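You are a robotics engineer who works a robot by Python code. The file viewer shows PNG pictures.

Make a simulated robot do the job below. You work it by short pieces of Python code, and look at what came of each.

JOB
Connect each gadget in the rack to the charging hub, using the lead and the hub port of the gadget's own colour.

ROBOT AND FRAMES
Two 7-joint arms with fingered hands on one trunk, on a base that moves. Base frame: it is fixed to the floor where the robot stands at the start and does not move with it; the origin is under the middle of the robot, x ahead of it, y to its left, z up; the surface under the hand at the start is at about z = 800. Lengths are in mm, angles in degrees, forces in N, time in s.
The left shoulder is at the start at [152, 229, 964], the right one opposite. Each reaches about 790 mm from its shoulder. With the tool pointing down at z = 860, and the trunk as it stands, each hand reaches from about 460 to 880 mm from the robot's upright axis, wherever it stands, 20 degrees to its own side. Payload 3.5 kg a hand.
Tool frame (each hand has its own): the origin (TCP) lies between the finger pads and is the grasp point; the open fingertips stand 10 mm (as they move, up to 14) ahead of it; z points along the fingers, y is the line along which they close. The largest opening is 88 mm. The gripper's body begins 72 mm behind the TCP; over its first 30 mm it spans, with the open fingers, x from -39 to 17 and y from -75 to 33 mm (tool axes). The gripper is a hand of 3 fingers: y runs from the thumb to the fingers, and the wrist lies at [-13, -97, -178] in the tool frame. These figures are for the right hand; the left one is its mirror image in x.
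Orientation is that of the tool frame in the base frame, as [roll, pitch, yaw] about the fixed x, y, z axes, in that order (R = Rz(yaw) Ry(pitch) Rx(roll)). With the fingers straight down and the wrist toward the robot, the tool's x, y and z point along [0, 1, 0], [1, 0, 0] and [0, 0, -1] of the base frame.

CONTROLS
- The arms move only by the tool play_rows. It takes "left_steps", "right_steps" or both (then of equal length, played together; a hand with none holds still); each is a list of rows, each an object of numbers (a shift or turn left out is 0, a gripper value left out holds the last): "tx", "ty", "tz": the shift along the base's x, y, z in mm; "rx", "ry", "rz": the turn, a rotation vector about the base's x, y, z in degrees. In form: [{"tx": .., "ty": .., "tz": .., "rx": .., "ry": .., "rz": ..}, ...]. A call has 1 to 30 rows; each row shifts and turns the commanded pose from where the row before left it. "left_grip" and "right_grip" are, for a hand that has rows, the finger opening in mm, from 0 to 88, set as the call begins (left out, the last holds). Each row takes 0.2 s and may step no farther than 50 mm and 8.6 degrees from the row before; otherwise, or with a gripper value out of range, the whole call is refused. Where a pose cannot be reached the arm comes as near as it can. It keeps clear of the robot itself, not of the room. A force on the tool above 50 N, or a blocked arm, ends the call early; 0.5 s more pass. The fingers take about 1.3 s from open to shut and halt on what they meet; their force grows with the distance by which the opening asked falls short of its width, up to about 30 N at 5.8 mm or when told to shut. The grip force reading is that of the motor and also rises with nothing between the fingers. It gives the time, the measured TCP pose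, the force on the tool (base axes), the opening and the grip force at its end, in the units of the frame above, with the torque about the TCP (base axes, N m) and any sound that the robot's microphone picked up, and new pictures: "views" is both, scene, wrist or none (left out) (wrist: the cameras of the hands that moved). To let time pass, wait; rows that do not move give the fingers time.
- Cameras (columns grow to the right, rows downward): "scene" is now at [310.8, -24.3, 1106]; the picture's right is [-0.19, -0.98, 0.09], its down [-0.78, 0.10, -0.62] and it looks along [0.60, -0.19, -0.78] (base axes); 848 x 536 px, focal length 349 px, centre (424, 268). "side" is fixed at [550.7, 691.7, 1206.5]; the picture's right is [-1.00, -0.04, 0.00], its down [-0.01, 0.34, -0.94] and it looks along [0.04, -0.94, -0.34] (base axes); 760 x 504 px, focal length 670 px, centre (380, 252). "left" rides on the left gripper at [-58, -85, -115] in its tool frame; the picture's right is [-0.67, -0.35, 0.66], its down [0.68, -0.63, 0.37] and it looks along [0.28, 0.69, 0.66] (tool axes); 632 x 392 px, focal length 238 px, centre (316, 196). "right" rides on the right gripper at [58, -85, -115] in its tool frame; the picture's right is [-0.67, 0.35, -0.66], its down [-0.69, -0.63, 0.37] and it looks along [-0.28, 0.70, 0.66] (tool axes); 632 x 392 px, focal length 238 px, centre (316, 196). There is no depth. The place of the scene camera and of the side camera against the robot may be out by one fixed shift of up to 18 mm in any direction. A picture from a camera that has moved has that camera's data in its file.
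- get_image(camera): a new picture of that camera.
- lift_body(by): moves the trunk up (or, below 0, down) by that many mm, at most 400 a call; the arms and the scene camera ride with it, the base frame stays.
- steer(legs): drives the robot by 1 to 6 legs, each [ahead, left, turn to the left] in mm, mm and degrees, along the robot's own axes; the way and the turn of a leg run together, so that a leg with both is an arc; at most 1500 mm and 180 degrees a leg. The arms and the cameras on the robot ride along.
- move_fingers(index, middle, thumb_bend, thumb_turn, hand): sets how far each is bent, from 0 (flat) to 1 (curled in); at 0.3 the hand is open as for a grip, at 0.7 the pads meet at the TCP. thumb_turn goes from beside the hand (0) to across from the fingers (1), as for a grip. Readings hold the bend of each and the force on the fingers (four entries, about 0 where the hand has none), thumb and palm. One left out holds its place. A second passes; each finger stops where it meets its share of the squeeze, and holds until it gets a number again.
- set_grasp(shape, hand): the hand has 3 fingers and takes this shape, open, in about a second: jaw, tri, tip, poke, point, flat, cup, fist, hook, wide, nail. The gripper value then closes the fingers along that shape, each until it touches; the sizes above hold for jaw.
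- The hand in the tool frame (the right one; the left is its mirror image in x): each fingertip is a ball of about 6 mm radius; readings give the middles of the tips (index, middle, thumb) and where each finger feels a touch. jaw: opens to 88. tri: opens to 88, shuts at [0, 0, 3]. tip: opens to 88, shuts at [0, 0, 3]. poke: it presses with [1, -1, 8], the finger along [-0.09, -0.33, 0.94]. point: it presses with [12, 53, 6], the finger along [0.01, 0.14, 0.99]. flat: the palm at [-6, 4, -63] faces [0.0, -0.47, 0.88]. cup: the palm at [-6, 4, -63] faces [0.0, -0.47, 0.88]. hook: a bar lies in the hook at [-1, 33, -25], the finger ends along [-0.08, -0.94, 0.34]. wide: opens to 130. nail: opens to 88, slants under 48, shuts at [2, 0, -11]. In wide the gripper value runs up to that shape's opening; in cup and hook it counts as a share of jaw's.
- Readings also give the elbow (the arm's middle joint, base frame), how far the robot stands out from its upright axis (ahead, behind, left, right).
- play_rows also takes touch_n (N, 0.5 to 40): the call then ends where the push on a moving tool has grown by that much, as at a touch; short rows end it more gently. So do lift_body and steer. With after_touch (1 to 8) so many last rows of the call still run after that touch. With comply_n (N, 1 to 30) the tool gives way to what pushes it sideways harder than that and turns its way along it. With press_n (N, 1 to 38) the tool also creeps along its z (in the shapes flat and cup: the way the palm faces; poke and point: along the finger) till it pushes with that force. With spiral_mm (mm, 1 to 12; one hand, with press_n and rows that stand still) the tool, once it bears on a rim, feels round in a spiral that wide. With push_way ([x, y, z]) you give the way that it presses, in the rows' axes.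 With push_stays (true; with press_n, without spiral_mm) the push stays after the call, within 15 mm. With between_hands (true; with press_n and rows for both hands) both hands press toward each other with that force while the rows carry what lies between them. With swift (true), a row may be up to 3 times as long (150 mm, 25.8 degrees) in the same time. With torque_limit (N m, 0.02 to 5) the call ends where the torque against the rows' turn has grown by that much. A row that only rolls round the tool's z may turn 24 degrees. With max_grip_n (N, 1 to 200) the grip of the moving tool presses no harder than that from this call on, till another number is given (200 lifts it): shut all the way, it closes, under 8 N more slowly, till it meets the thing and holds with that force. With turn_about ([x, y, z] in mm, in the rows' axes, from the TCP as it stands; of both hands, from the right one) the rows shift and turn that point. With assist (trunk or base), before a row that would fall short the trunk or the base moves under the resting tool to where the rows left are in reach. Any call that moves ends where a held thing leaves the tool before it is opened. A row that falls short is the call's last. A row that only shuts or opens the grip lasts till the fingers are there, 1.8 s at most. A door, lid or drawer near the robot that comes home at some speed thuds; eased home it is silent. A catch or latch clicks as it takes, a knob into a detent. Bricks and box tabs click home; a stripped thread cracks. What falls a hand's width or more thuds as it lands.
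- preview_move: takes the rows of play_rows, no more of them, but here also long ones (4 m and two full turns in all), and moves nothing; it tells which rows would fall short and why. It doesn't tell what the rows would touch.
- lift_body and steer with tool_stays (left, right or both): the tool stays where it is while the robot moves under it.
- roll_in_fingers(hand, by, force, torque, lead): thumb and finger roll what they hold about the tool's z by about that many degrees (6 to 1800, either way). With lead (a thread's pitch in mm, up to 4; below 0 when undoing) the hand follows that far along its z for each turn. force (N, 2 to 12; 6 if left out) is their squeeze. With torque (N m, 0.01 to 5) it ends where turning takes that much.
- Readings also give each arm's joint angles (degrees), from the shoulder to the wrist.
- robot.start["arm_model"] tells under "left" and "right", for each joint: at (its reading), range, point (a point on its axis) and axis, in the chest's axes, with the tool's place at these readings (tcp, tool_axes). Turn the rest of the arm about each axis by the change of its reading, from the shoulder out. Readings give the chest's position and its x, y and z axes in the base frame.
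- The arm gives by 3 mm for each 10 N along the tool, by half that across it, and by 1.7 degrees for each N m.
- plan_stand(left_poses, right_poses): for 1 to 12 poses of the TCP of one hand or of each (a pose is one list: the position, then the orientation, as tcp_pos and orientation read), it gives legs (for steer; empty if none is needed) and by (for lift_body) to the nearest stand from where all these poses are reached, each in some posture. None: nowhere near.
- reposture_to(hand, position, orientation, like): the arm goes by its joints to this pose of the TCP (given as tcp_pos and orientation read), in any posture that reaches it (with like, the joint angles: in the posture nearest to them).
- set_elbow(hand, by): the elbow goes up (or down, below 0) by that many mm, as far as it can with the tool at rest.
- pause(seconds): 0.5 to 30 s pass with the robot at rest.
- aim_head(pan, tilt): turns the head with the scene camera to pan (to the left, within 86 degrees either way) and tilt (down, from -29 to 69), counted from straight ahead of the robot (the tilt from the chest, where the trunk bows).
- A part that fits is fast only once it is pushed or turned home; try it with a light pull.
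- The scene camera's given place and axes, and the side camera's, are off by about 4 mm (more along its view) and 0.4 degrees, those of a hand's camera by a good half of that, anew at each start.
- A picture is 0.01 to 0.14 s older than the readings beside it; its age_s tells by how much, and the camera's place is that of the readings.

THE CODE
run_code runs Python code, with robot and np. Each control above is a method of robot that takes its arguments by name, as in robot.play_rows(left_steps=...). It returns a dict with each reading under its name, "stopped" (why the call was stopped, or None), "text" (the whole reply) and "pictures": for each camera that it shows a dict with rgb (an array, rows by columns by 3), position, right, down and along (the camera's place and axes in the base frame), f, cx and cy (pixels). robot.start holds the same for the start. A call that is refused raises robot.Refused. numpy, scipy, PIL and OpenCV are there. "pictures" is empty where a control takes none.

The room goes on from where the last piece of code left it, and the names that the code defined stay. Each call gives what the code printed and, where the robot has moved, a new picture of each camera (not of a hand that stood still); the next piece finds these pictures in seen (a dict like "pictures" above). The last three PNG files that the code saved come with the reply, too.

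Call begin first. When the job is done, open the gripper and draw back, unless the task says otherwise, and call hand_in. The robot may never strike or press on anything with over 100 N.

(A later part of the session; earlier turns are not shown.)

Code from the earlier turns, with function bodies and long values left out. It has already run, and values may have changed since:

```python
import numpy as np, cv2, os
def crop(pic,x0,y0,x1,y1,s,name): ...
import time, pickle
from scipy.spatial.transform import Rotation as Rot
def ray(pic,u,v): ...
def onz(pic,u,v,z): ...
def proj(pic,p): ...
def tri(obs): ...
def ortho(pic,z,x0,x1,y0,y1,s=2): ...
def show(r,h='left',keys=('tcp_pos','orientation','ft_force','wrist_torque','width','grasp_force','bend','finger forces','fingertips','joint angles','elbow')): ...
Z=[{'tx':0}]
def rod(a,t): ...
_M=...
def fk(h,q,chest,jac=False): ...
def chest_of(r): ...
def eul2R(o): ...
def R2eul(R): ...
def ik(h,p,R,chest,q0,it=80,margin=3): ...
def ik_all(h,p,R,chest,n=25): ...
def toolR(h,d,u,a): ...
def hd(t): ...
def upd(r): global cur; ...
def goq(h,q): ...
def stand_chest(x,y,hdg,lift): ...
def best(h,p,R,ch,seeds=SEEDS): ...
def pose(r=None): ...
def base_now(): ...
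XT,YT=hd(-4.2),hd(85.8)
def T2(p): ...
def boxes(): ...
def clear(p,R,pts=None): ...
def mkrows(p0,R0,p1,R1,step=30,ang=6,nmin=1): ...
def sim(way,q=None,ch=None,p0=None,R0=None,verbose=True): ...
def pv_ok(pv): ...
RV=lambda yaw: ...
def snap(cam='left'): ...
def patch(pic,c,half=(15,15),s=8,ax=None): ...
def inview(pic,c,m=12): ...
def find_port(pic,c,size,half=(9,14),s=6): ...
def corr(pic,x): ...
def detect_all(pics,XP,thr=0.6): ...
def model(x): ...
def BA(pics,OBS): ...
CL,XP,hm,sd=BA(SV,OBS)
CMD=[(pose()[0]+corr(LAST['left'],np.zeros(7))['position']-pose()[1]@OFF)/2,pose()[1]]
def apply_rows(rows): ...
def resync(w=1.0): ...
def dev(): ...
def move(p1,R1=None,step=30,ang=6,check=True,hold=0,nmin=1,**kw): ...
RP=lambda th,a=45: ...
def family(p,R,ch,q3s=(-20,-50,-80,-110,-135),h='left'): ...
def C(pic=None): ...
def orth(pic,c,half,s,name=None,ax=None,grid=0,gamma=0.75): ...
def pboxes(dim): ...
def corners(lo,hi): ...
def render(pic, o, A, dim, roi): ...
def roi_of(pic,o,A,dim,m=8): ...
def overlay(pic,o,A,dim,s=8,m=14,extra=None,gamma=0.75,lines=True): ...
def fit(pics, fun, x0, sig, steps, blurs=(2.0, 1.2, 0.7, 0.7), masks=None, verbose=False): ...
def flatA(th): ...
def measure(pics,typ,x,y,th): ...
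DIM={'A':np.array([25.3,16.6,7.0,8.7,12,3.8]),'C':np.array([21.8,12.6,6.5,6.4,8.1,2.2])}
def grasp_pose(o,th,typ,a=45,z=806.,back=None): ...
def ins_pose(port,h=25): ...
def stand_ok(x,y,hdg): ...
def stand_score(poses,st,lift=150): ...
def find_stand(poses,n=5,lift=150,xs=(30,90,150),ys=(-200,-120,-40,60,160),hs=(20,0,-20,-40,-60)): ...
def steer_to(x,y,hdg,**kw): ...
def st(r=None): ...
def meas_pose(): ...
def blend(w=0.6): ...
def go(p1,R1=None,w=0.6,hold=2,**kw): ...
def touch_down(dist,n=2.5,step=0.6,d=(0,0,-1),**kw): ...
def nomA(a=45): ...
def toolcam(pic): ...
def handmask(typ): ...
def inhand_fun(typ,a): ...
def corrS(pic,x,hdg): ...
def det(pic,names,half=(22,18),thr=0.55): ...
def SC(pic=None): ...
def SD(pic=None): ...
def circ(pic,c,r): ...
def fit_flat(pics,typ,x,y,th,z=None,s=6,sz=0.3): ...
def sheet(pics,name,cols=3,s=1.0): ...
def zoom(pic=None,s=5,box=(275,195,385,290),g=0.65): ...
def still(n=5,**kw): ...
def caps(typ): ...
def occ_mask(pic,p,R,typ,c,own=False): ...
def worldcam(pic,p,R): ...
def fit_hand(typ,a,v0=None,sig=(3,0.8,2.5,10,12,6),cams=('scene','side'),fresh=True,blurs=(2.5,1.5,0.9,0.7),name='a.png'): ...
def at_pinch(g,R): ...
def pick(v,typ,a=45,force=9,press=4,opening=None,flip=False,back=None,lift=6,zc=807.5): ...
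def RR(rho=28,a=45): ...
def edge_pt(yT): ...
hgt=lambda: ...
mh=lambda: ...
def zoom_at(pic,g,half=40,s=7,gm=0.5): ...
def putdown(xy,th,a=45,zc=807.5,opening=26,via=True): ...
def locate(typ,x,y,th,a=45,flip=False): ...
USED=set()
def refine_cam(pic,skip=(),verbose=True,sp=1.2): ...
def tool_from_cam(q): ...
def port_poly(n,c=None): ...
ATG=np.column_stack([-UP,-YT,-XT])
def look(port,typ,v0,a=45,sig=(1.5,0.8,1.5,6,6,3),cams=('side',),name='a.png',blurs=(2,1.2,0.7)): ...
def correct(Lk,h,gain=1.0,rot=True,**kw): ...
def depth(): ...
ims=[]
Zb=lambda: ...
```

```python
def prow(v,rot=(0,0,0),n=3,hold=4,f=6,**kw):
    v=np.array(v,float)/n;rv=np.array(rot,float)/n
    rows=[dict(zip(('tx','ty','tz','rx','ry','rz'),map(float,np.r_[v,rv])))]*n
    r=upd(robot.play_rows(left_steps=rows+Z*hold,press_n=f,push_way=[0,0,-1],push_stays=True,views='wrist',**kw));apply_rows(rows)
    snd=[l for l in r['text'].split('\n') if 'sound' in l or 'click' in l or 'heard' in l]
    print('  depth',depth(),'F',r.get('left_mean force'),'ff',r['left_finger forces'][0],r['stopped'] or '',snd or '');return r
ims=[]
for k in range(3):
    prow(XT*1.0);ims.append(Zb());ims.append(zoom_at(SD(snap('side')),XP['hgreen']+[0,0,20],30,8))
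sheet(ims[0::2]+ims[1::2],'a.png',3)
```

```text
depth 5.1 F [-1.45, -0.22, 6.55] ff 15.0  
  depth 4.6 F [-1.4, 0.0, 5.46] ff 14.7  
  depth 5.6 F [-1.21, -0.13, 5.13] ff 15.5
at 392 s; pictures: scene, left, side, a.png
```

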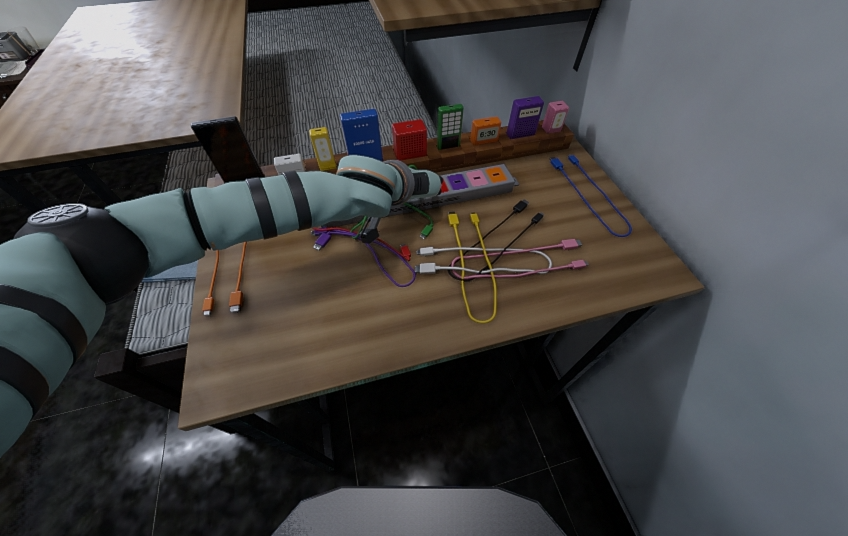

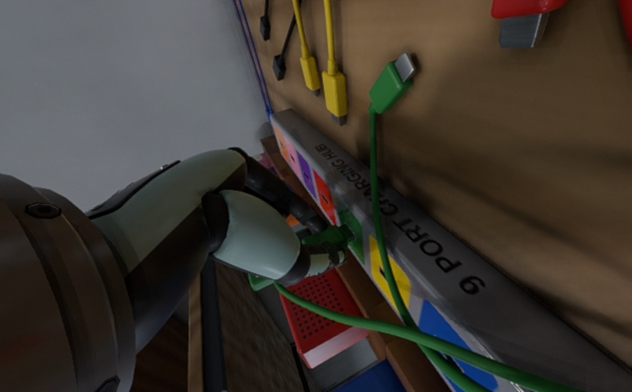

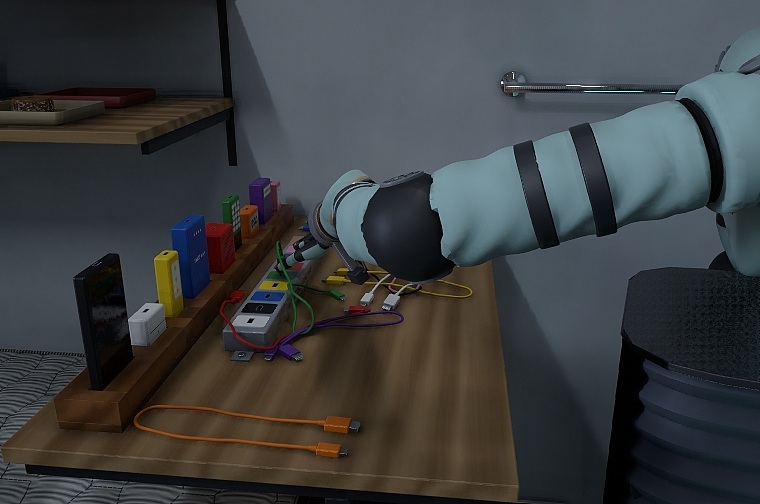

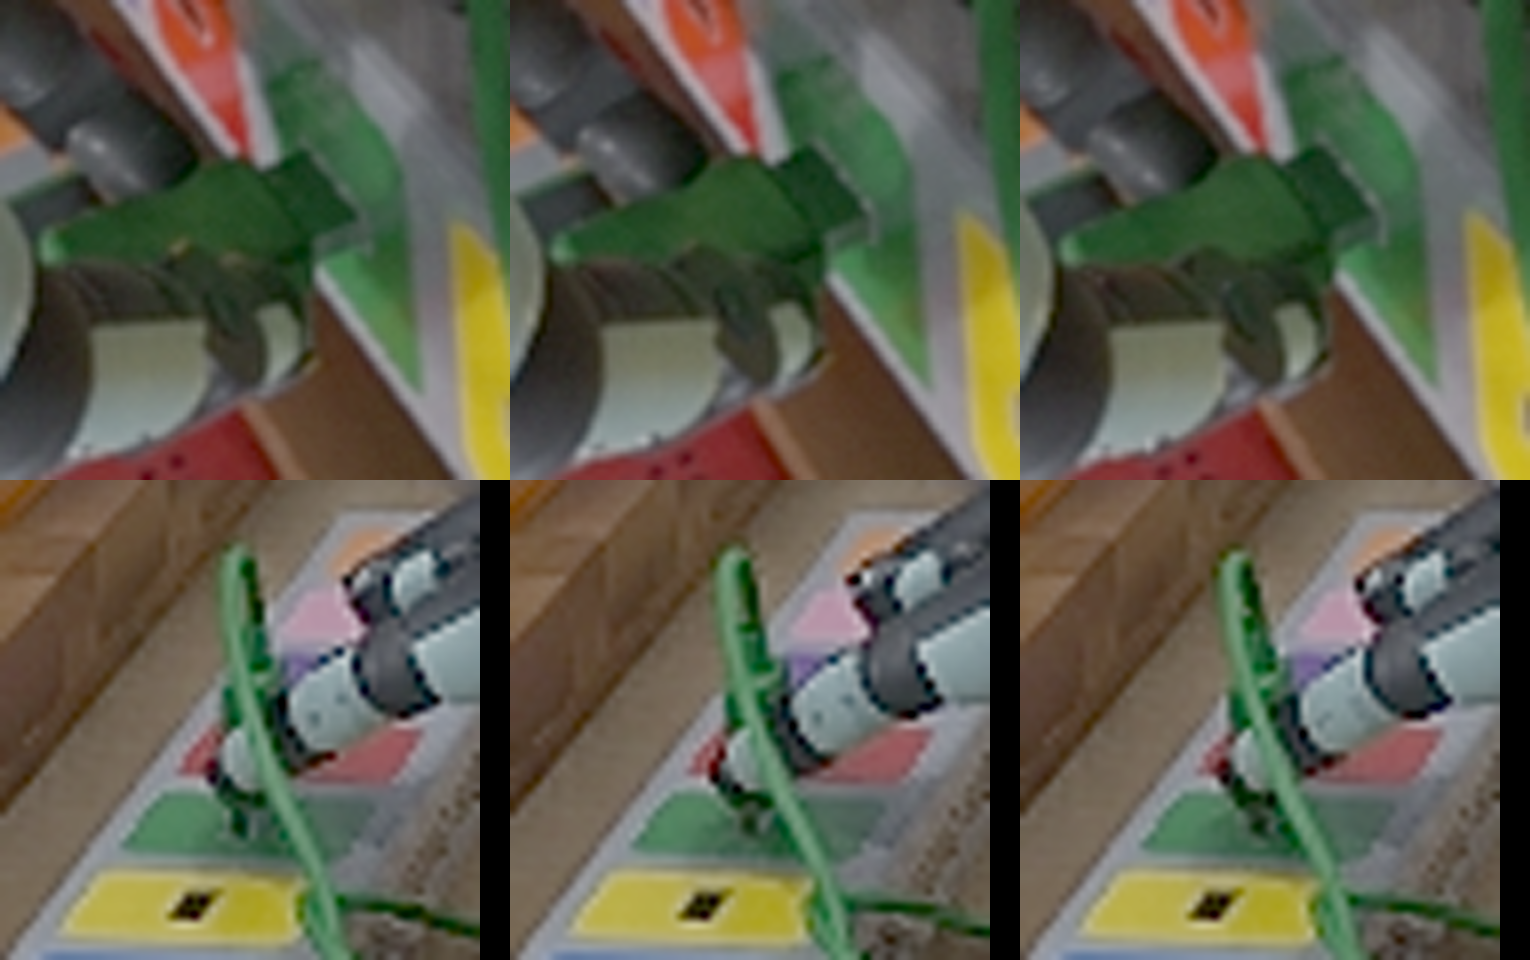

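```python
ims=[]
for f in (10,14,14):
    r=prow(XT*0,f=f,hold=6);ims.append(Zb());ims.append(zoom_at(SD(snap('side')),XP['hgreen']+[0,0,20],30,8))
    if r['stopped']: break
sheet(ims[0::2]+ims[1::2],'a.png',3)
```

```text
depth 7.4 F [-1.6, -0.16, 8.12] ff 15.7  
  depth 12.7 F [-1.67, -0.46, 9.95] ff 14.7  ['heard: snap']
  depth 14.0 F [-1.47, 0.68, 13.1] ff 15.0
at 398 s; pictures: scene, left, side, a.png
```

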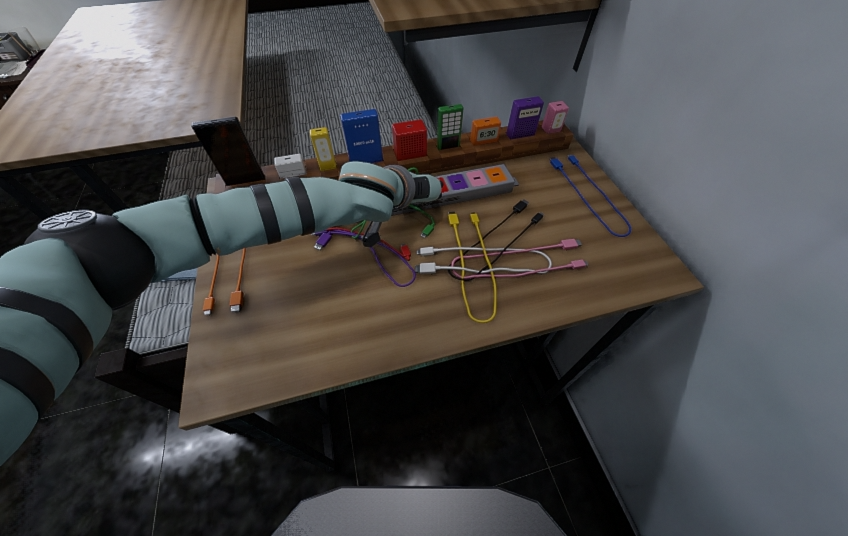

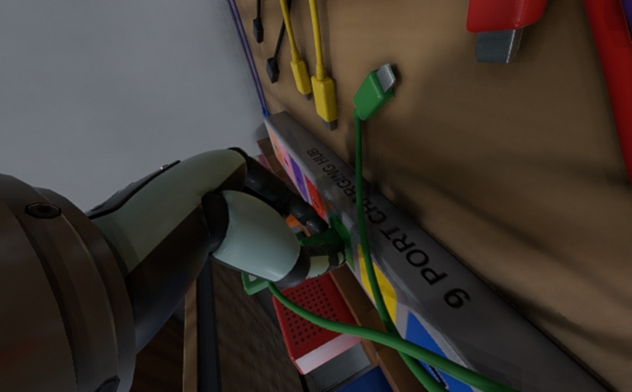

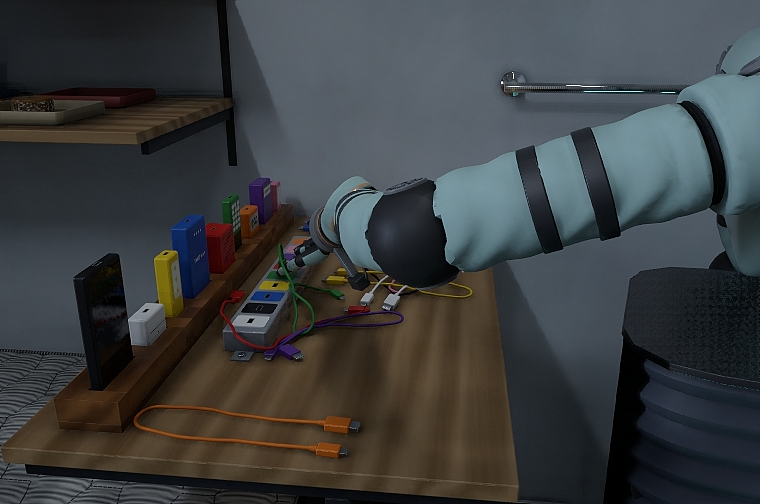

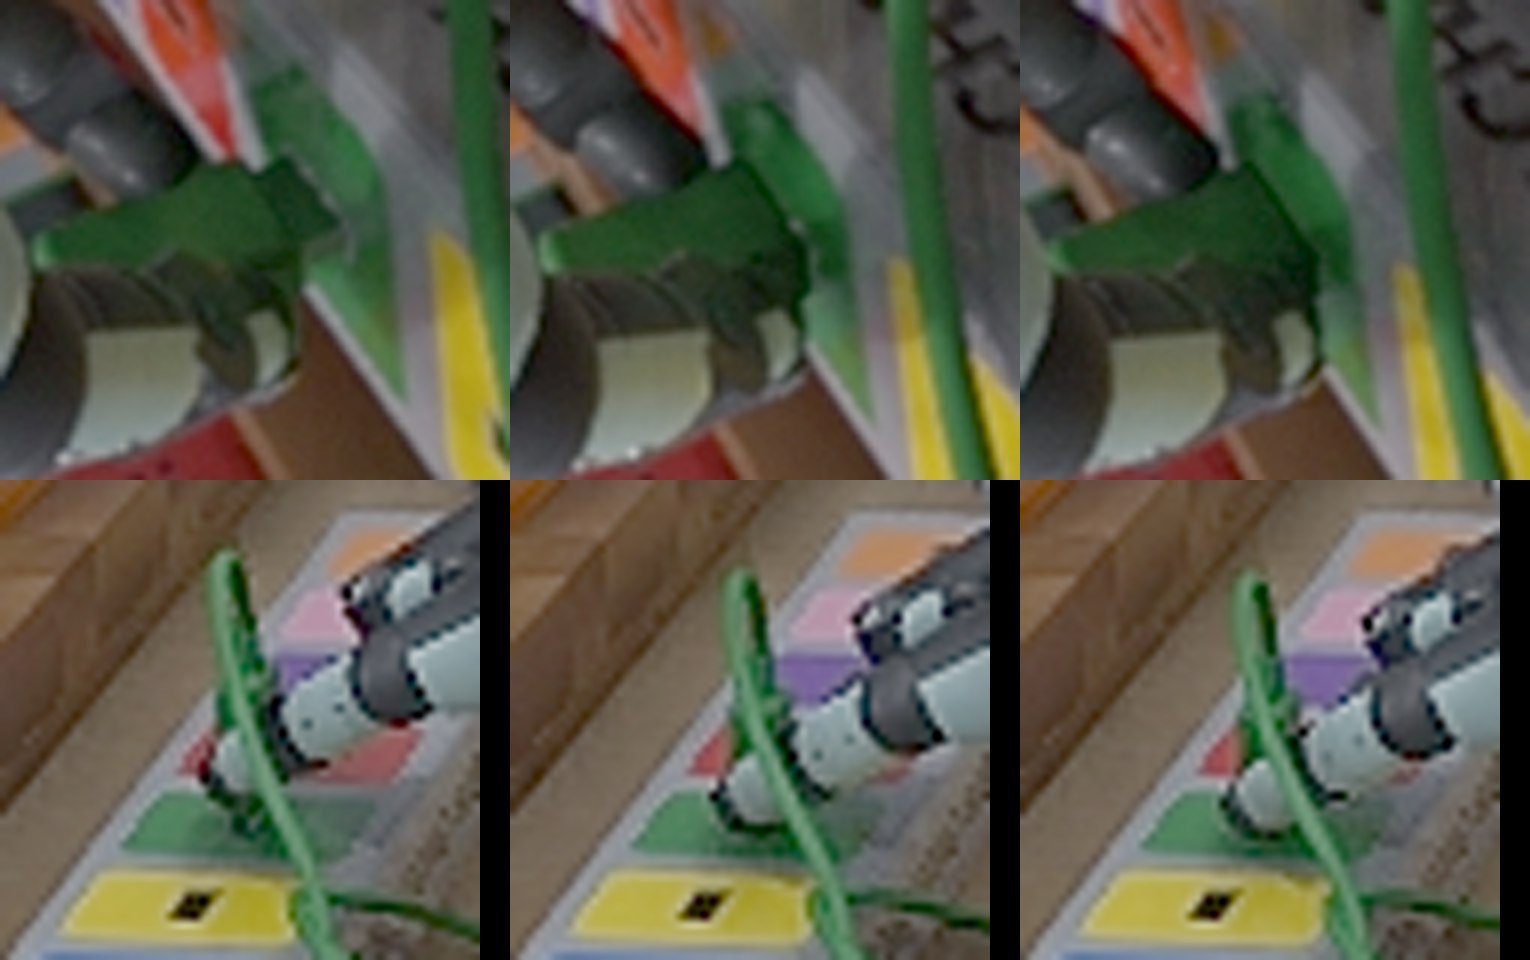

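```python
blend(1.0)
def release(typ,pull=True):
    r=upd(robot.play_rows(left_steps=Z*6,press_n=1,push_way=[0,0,-1],views='wrist'));blend(1.0)
    if pull:
        z1=meas_pose()[0][2]
        r=touch_down(4,n=2.5,step=0.4,d=(0,0,1));print('pull',r['stopped'] and r['stopped'][:70],round(meas_pose()[0][2]-z1,1),r['left_ft_force'])
    still(6,left_grip=DIM[typ][1]+9,max_grip_n=200);blend(0.8)
    go(CMD[0]-CMD[1][:,2]*14,step=3);go(CMD[0]-CMD[1][:,2]*35+[0,0,10],step=10);st()
release('A');USED.add('hgreen')
w=C(snap());w,n=refine_cam(w)
ims=[overlay(w,XP['hgreen'],ATG,DIM['A'],s=8,gamma=0.6),overlay(SD(snap('side')),XP['hgreen'],ATG,DIM['A'],s=10,gamma=0.6)]
sheet(ims,'a.png',2)
go(*at_pinch([660,-150,930],RP(-140,0)));A1=C()
orth(A1,[680,-130,804],(150,200),3.8,'b.png',grid=50)
```

```text
pull stopped in row 4 (left hand): the force on the tool changed by as much 1.0 [-1.9, -0.9, -1.6]
t 405.9 stop None dev [-0.4  0.8 -0.4] [-0.  0.  0.] F [-0.2, -1.0, -0.1] [-0.2, -0.25, 0.46] w 23.7 gf 0.0 ff [0.0, 0.0, 0.0, 0.1, 0.0, 0.0] q [ 75.  36. -70.  92.  37. -52.   5.] 
cam fix [-1.6 -1.  -1. ] 6 rms 0.08
at 409 s; pictures: scene, left, side, a.png, b.png
```

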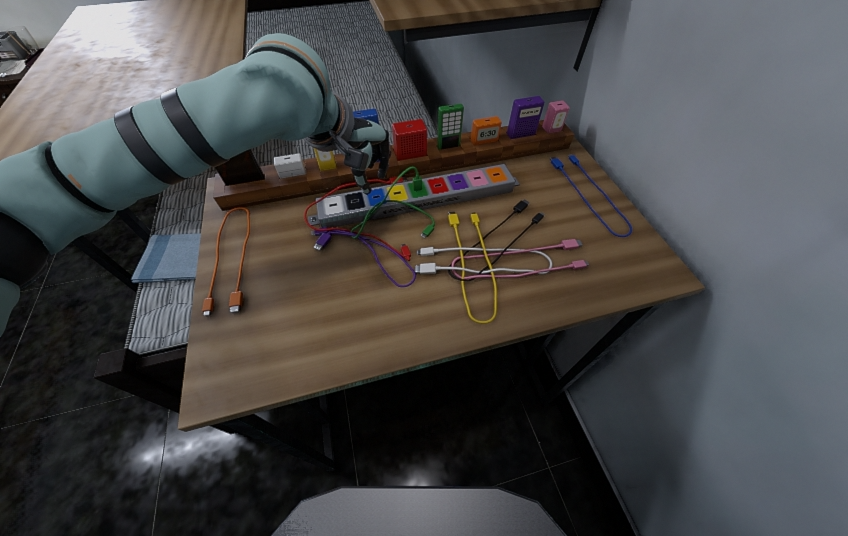

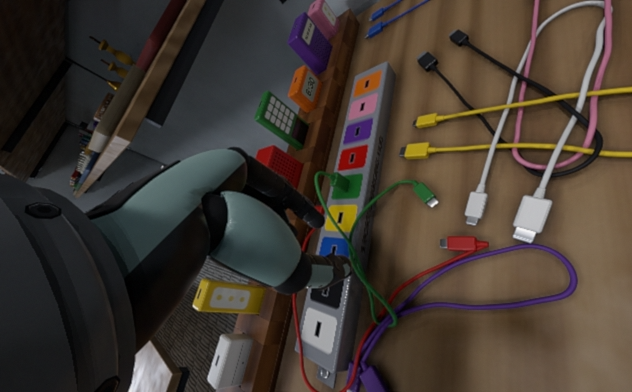

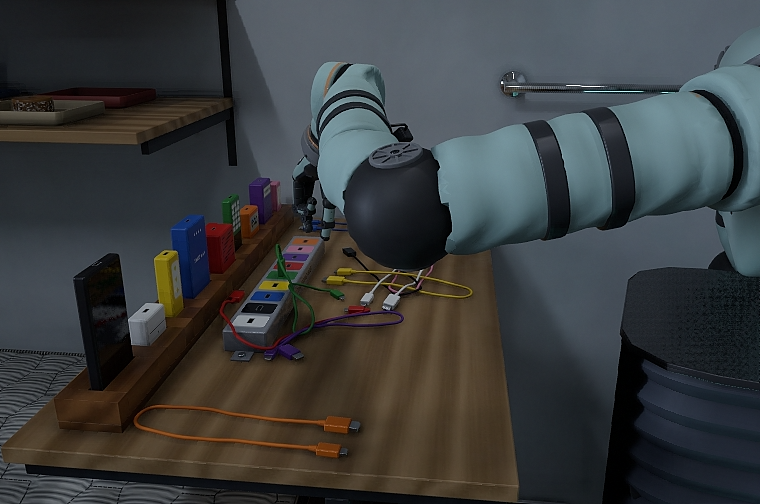

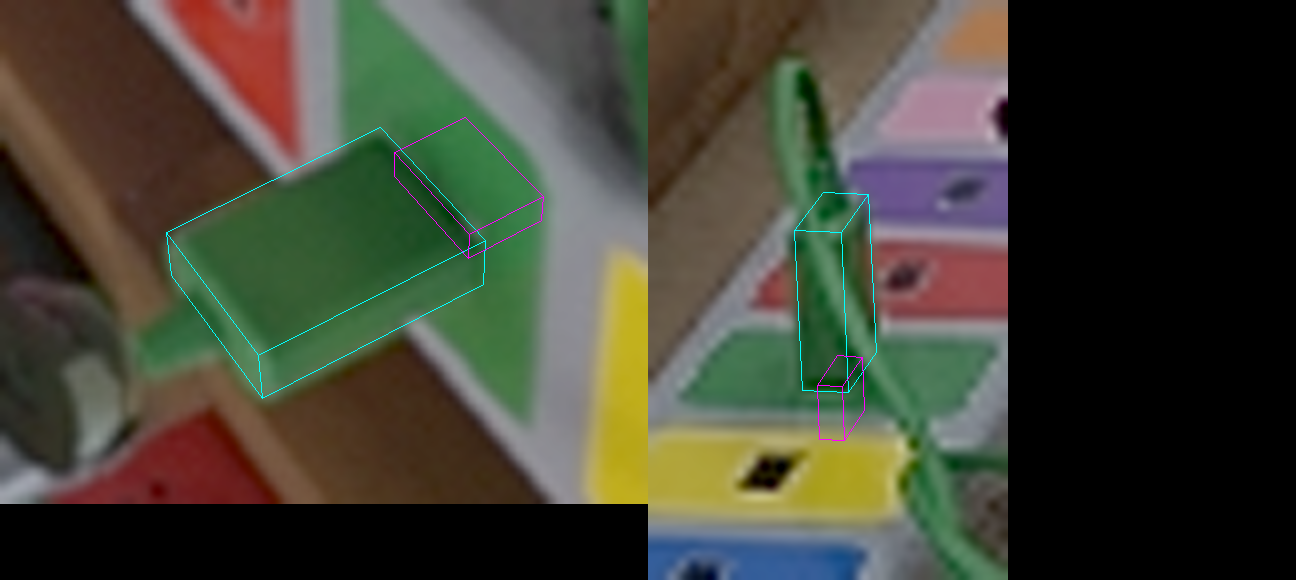

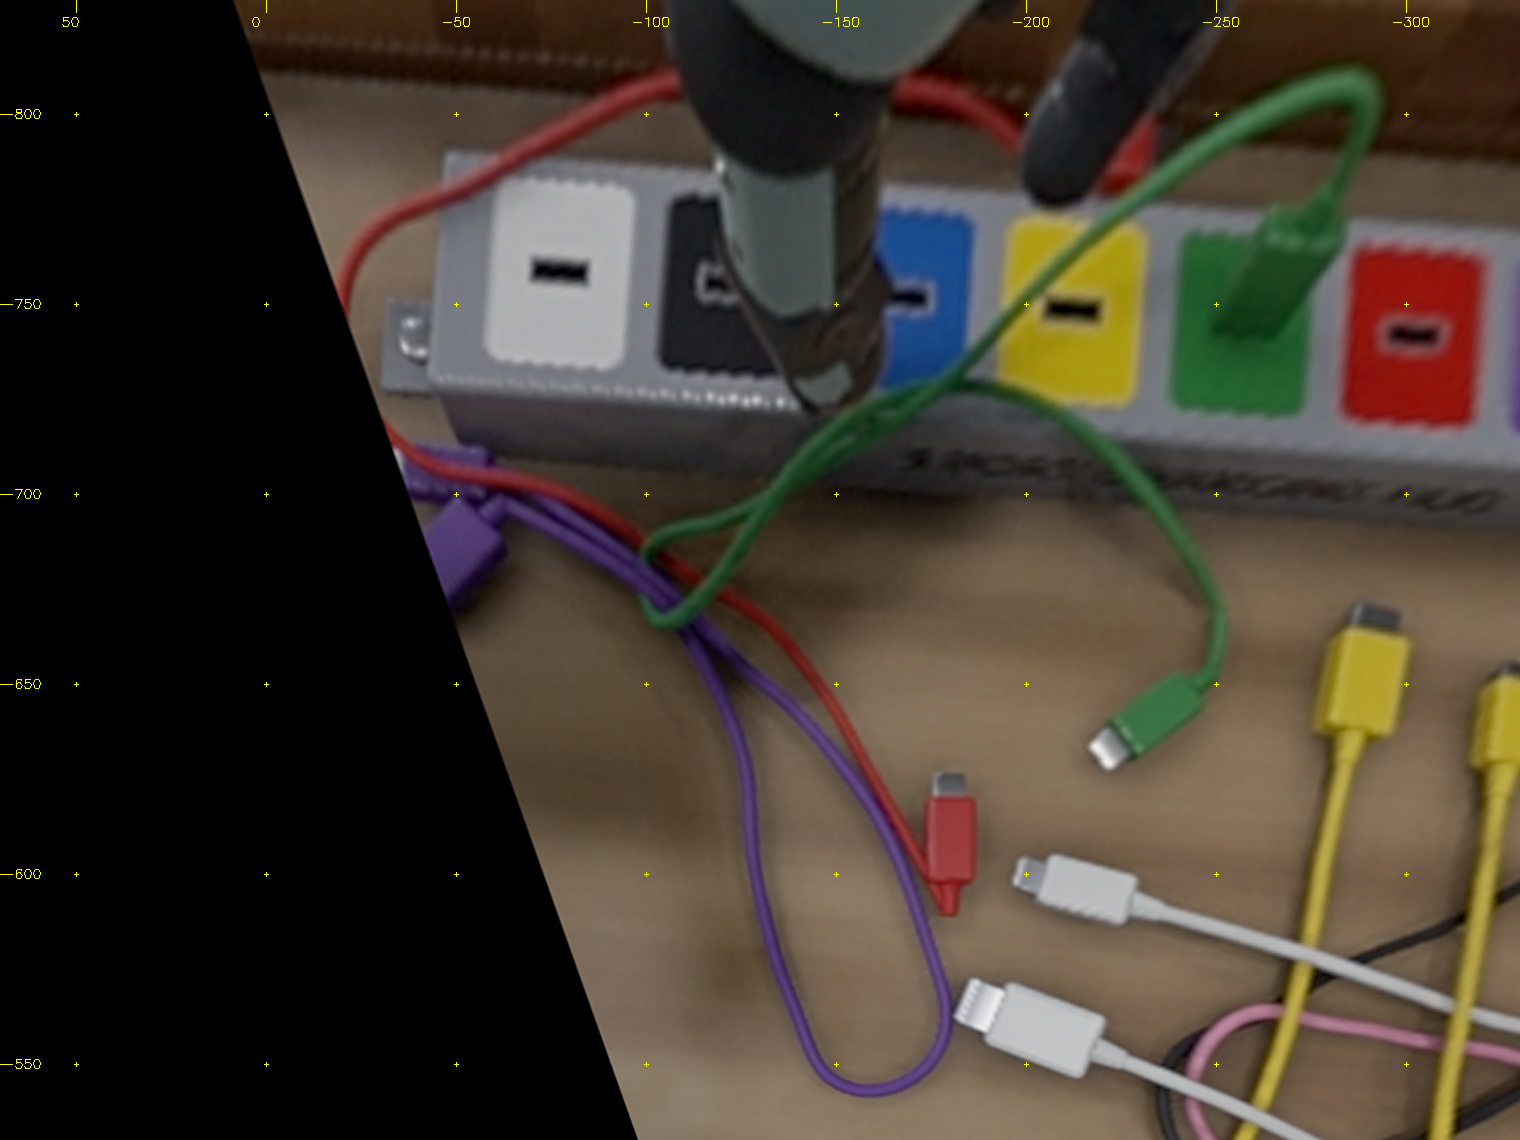

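```python
go(*at_pinch([730,20,930],RP(-140,0)));A1=C();st()
go(*at_pinch([830,-120,1020],RP(-130,0)));A2=C()
sheet([orth(A1,[680,-30,804],(110,130),5.5,grid=50)],'a.png')
sheet([orth(A2,[760,-150,820],(80,150),5,grid=50)],'b.png')
```

```text
t 411.6 stop None dev [ 0.7  0.3 -0.9] [ 0.   0.1 -0. ] F [-0.3, -1.3, 0.3] [0.08, 0.22, 0.21] w 23.7 gf 0.0 ff [0.0, 0.0, 0.0, 0.0, 0.0, 0.0] q [ 62.  68. -43.  96.  96. -72.  30.]
at 414 s; pictures: scene, left, side, a.png, b.png
```

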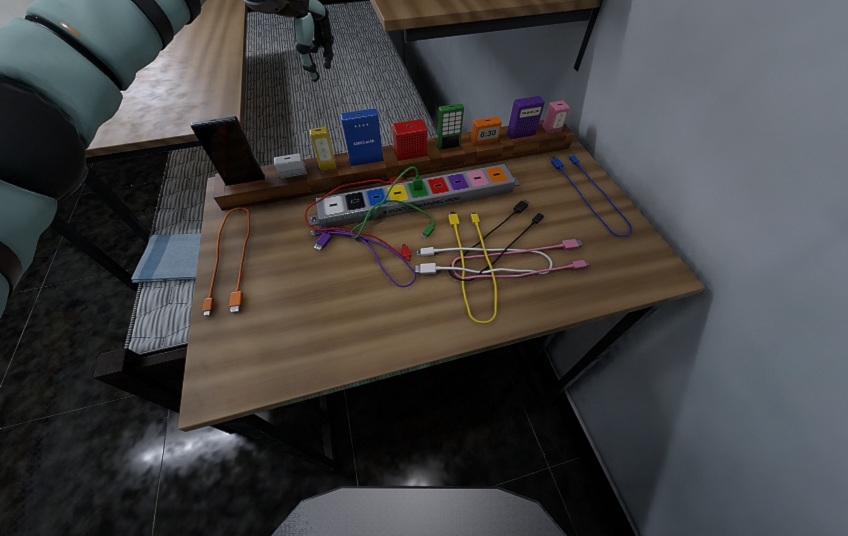

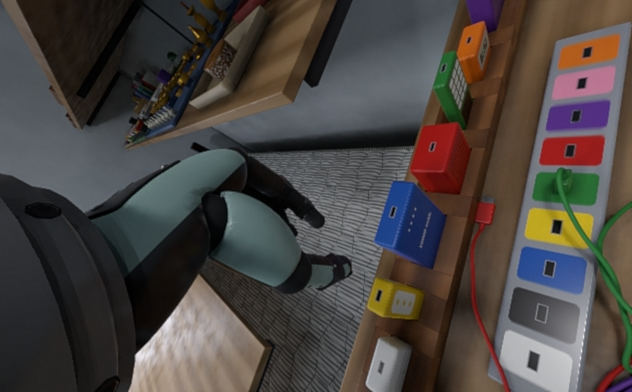

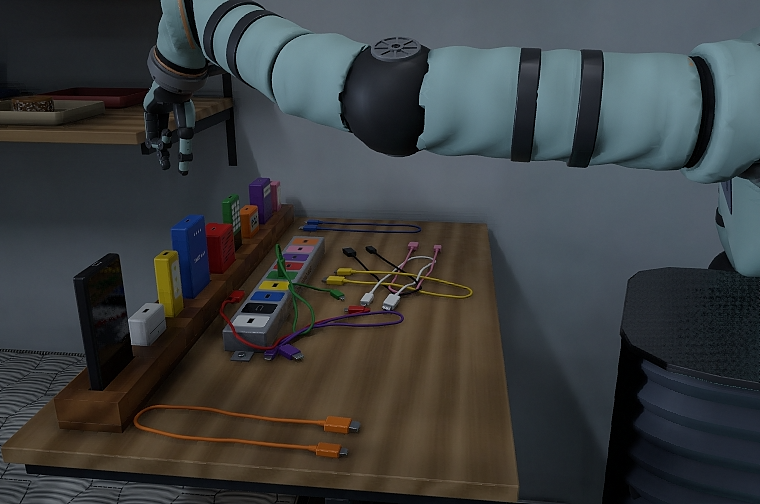

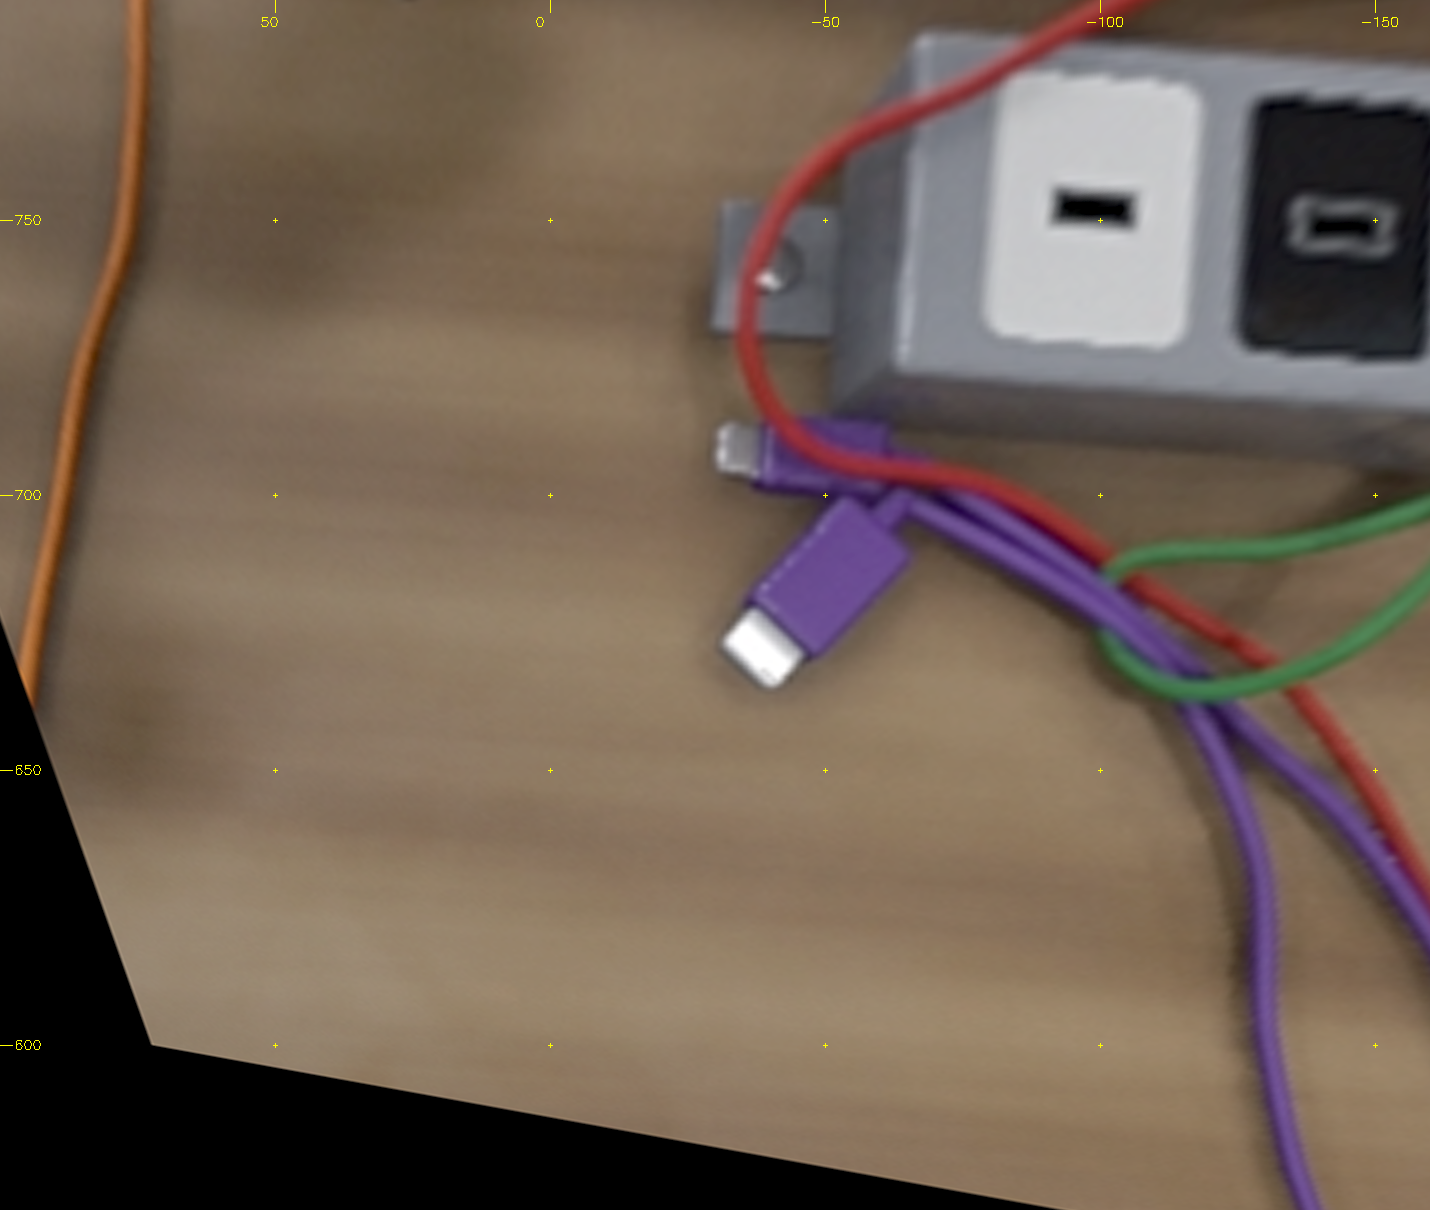

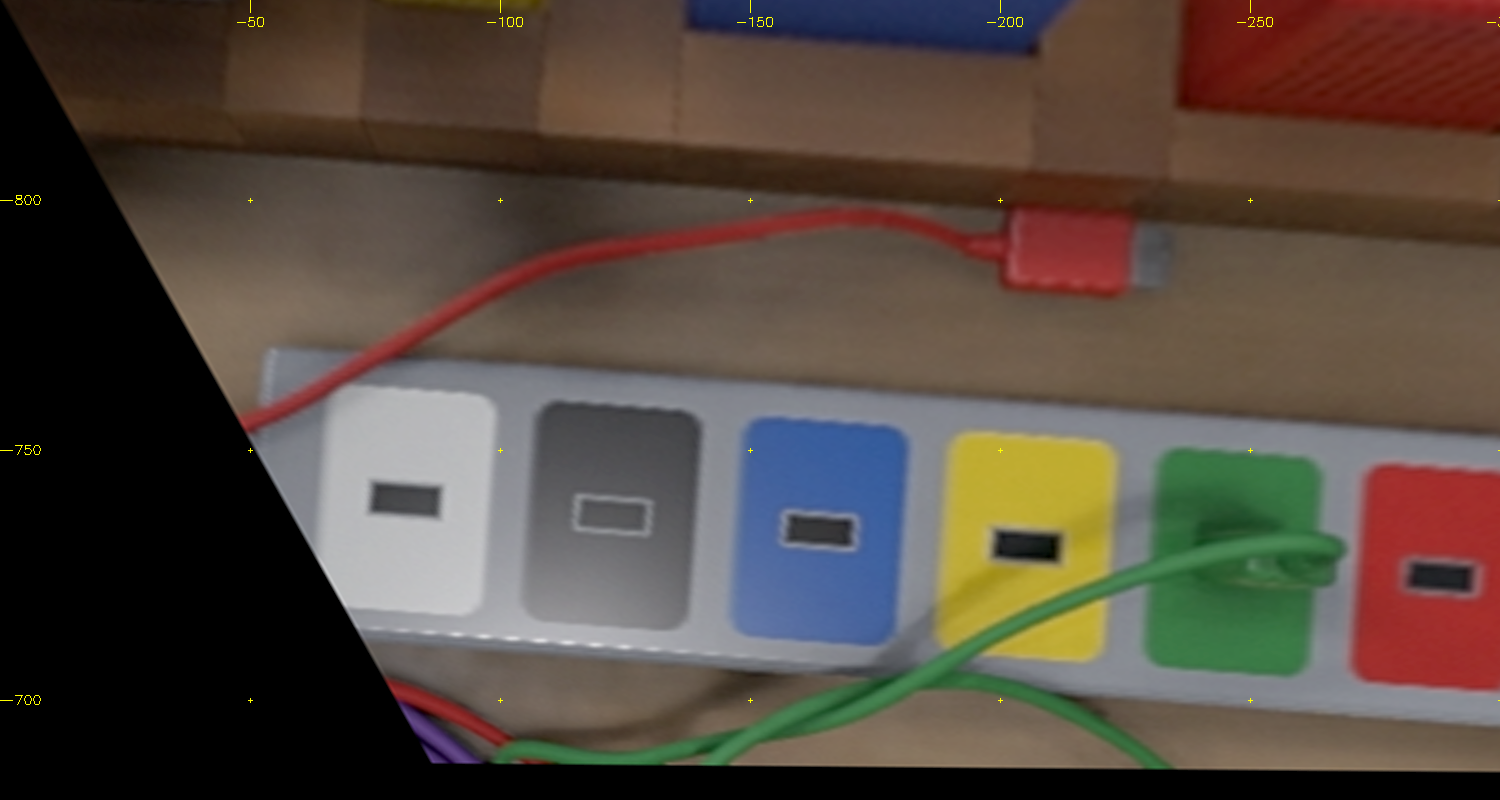

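```python
def path_margin(q,ch,way,step=60,ang=15):
    m=_M['left'];p0,R0=way[0];worst=1e9;cl=1e9
    def mg(q):
        g=np.minimum(q-m['rg'][:,0],m['rg'][:,1]-q);g[3]=min(144-q[3],q[3]-15)*1.5;return min(g.min(),abs(q[5])*1.5+12)
    worst=mg(q)
    for p1,R1 in way[1:]:
        for row in mkrows(p0,R0,p1,R1,step,ang):
            p0=p0+np.array([row['tx'],row['ty'],row['tz']]);R0=Rot.from_rotvec(np.radians([row['rx'],row['ry'],row['rz']])).as_matrix()@R0
            q,e,pts=ik('left',p0,R0,ch,q,it=20,margin=1)
            if e>1: return -9,q
            worst=min(worst,mg(q),(pts[3][2]-880)/2)
    return worst,q
def plan(way,stands=None,n=4,lift=150):
    out=[]
    if stands is None: stands=[(x,y,h_) for x in (30,90,150) for y in (-200,-120,-40,60,160) for h_ in (20,0,-20,-40,-60)]
    for st_ in stands:
        if st_!='here' and not stand_ok(*st_): continue
        c=chest_of(cur) if st_=='here' else stand_chest(*st_,lift);sh=fk('left',[90,60,-80,90,0,0,0],c)[2][1]
        ds=[np.linalg.norm(p+R@[13,-97,-178]-sh) for p,R in way]
        if max(ds)>572 or min(ds)<260: continue
        b=(-99,)
        for mg,q,pts in family(way[0][0],way[0][1],c,q3s=(-45,-75,-105)):
            if mg<6: continue
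            s,qe=path_margin(q,c,way)
            if s>b[0]: b=(round(s),st_,q.round(),qe.round())
        if len(b)>1: out.append(b)
    out.sort(key=lambda t:-t[0])
    for o in out[:n]: print('  ',o)
    return out
vP,im=fit_flat([A1],'A',676,-42,135);print(vP);sheet(im,'a.png')
gP=np.array([vP[0],vP[1],807.5])-hd(vP[3])*9
t0=time.time()
print('direct');plan([at_pinch(gP+[0,0,60],RP(135,0)),at_pinch(gP,RP(135,0)),at_pinch([620,40,830],RP(170,0)),at_pinch([520,130,810],RP(-140,0))])
print('flip');plan([at_pinch(gP+[0,0,60],RP(-45,0)),at_pinch(gP,RP(-45,0)),at_pinch([620,40,830],RP(-30,0)),at_pinch([520,130,810],RP(0,0))])
print(time.time()-t0)
```

```text
[674.9 -41.1 803.9 136.8]
direct
   (29, (30, -200, -60), array([ 15., 115., -75.,  70., -28.,  95.,   3.]), array([ -10.,  110., -113.,  102.,   57.,   94.,  -16.]))
   (22, (90, -200, -60), array([  6., 125., -75.,  89., -15.,  82.,  -1.]), array([ -11.,  107., -119.,  109.,   54.,  102.,  -30.]))
   (22, (90, -120, -20), array([  65.,   55.,  -45.,   66., -109.,  116.,   48.]), array([ -27.,   63.,   19.,  129., -124.,   61.,  150.]))
   (21, (150, -120, 0), array([  75.,   27.,  -45.,   56.,  141., -125.,  -50.]), array([  9.,  69., -16., 130.,  84., -64.,  11.]))
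flip
   (29, (30, 60, -20), array([ 103.,   21., -105.,   49., -132.,  101.,  -94.]), array([  94.,   50., -103.,  102., -132.,  119.,  -39.]))
   (29, (30, 160, -40), array([ 100.,   38., -105.,   58., -133.,  107.,  -87.]), array([  86.,   62.,  -96.,  108., -130.,  122.,  -28.]))
   (29, (90, -40, 0), array([ 109.,   13., -105.,   62., -132.,   97.,  -90.]), array([ 100.,   40., -107.,  106., -134.,  115.,  -41.]))
   (28, (30, -120, 0), array([ 104.,   21., -105.,   55., -131.,   90.,  -99.]), array([  99.,   49., -110.,   98., -135.,  108.,  -54.]))
9.002057790756226
at 414 s; pictures: a.png
```

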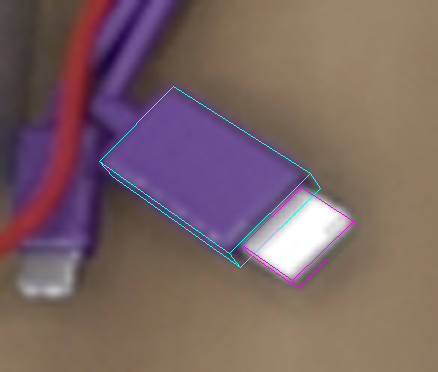

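```python
def pre(way):
    rows=[];p0,R0=CMD
    for p1,R1 in way:
        rows+=mkrows(p0,R0,p1,R1,150,30);p0,R0=p1,R1
    t=robot.preview_move(left_steps=rows[:30])['text'];print('preview:',t.split('\n')[0][:400]);return 'every row is in reach' in t
way=[at_pinch([720,-60,1000],RP(-90,0)),at_pinch(gP+[0,0,80],RP(-43,0)),at_pinch(gP,RP(-43,0)),at_pinch([640,30,825],RP(-43,0)),at_pinch([580,110,810],RP(-43,0))]
print(sim(way));pre(way)
plan(way[1:],stands=['here',(30,-120,0),(30,-40,0),(30,-120,20),(30,-200,0),(90,-120,20)])
```

```text
[ 720.  -60. 1003.] q [  89.   54.  -62.   96.   91. -110.  113.] err 0.1 elb [ 547.  227. 1143.] (86.4, 'blue', 'h12')
   [681.4 -47.2 890.5] q [ 111.   41. -111.   89.  113. -102.  169.] err 0.1 elb [ 540.  133. 1208.] (61.9, 'hub', 'h12')
   [681.4 -47.2 810.5] q [ 104.   34. -117.   83.  106.  -92.  169.] err 0.1 elb [ 544.  110. 1163.] (12.8, 'hub', 'h12')
   [640.  30. 828.] q [ 124.   35. -144.  104.  106.  -66.  169.] err 7.2 elb [ 519.  103. 1256.] (12.8, 'hub', 'h12')
   [580. 110. 813.] q [ 121.   52. -144.  119.   94.  -68.  169.] err 36.0 elb [ 527.  196. 1254.] (12.8, 'hub', 'h12')
(array([ 121.2,   52.3, -144. ,  118.8,   94.4,  -68.2,  169. ]), np.float64(35.966253324537846), (12.8, 'hub', 'h12'))
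preview: every row is in reach
   (32, (30, -120, 0), array([  80.,   13.,  -45.,   55.,   63., -125.,  132.]), array([  51.,   39.,  -41.,   99.,   67., -132.,  139.]))
   (9, 'here', array([ 107.,   42., -105.,   89., -137.,  108.,  -78.]), array([  97.,   64., -115.,  126., -155.,  105.,  -55.]))
at 414 s; pictures: scene, side
```

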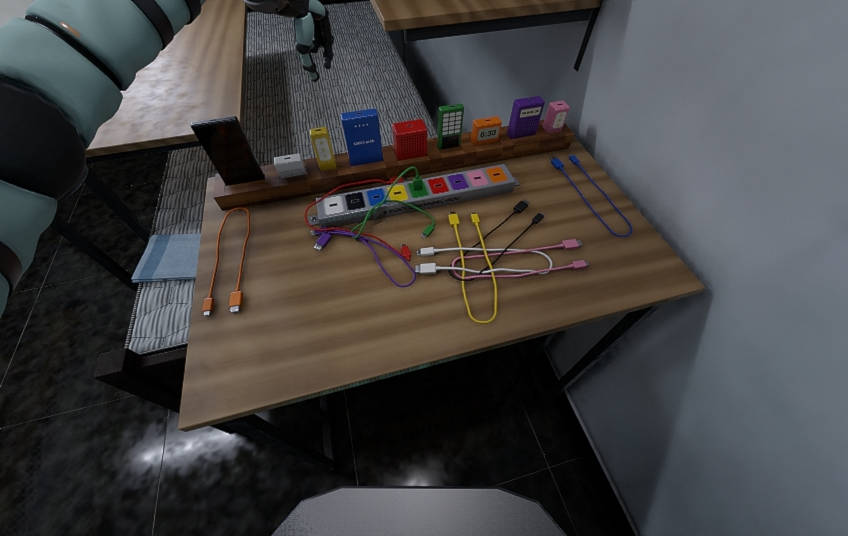

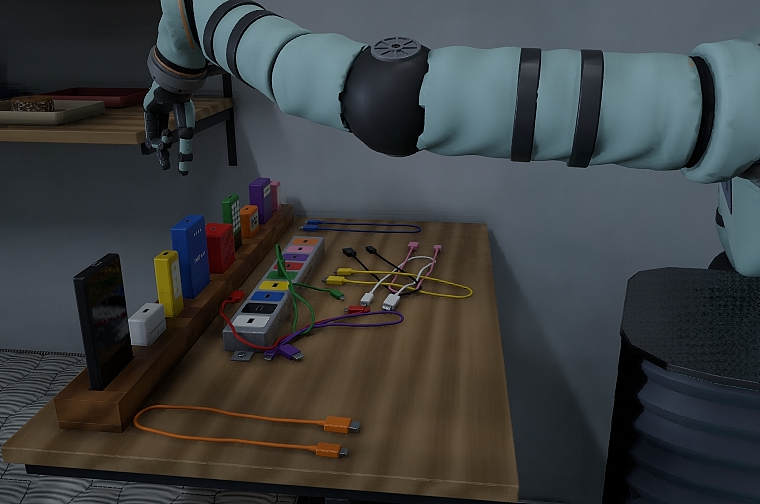

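```python
def guard():
    p,R,pts=fk('left',cur['left_joint angles'],chest_of(cur));c=clear(*pose(),pts)
    if c[0]<25 and c[2] in('upper','fore'): print('!!! arm clearance',c,cur['left_elbow'])
    return c
_go=go
def go(p1,R1=None,w=0.6,hold=2,**kw):
    r=move(p1,R1,hold=hold,views='wrist',**kw)
    if not r['stopped']: blend(w)
    guard();return r
go(*at_pinch([680,-80,1010],RP(-100,0)))
steer_to(30,-120,0);upd(robot.aim_head(pan=0,tilt=42))
print(CMD[0],cur['left_joint angles'],cur['left_elbow'])
go(*at_pinch(gP+[0,0,110],RP(-43,0)));st();print(cur['left_elbow'])
pick(vP,'A',a=0,force=12,press=3,flip=True,back=9,opening=26,lift=8);ims=[zoom()];print(cur['left_elbow'])
for g_ in ([660,0,825],[630,50,825],[590,100,820]):
    r=go(*at_pinch(g_,RP(-43,0)),step=10);st();ims.append(zoom())
    if r['stopped'] or np.linalg.norm(cur['left_mean force'])>3: break
sheet(ims,'b.png',4)
```

```text
steer None [33.2, -123.6, 0.2] [615.0, 255.0, 454.0, 371.0]
[ 607.2   23.4 1013.2] [91.0, 56.1, -63.1, 104.3, 93.3, -107.2, 110.4] [370.7, 267.8, 1155.3]
t 421.8 stop None dev [-0.3 -0.1  0.6] [0.1 0.1 0.1] F [0.1, 0.3, -0.4] [0.13, 0.12, -0.19] w 23.7 gf 0.0 ff [0.1, 0.0, 0.0, 0.0, 0.0, 0.0] q [  96.   24.  -76.   60.   92. -116.  141.] 
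[420.8, 108.5, 1121.7]
down [682.8 -46.1 809.3] [7.8, 0.0, 0.0, 0.0, 8.4, 0.0]
t 431.8 stop None dev [ 1.6  1.1 -1. ] [-0.1 -0.1  0. ] F [-0.4, -0.9, 3.6] [-0.08, -0.48, 2.96] w 16.3 gf 12.1 ff [9.8, 0.1, 0.0, 0.1, 12.7, 0.0] q [  86.   17.  -79.   51.   78. -101.  136.] 
t 433.1 stop None dev [-0.3 -0.2 -0.9] [ 0.1 -0.   0. ] F [-0.5, -1.0, 0.8] [0.08, -0.26, 0.19] w 16.2 gf 12.0 ff [9.6, 0.1, 0.0, 0.1, 9.6, 0.0] q [  87.   18.  -79.   53.   79. -103.  137.] 
[406.4, 97.7, 1060.2]
t 434.9 stop None dev [-0.1  0.8 -0.3] [-0.1  0.2  0.1] F [0.4, -0.9, 0.3] [-0.06, -0.26, 0.13] w 14.8 gf 11.7 ff [9.4, 0.0, 0.1, 0.1, 9.4, 0.0] q [  84.   30.  -78.   70.   82. -108.  143.] 
t 436.6 stop None dev [-0.2  0.3 -0.3] [-0.1  0.1 -0. ] F [0.3, 0.2, 0.1] [-0.03, 0.33, -0.08] w 14.8 gf 12.6 ff [9.5, 0.0, 0.1, 0.0, 9.6, 0.0] q [  81.   41.  -78.   85.   82. -110.  148.] 
t 438.9 stop None dev [0.8 1.1 0.3] [-0.1 -0.1 -0. ] F [-0.2, 0.2, -0.4] [-0.2, -0.18, -0.04] w 15.1 gf 12.0 ff [9.8, 0.1, 0.1, 0.0, 9.8, 0.0] q [  78.   53.  -80.  100.   81. -109.  151.]
at 439 s; pictures: scene, right, left, side, b.png
```

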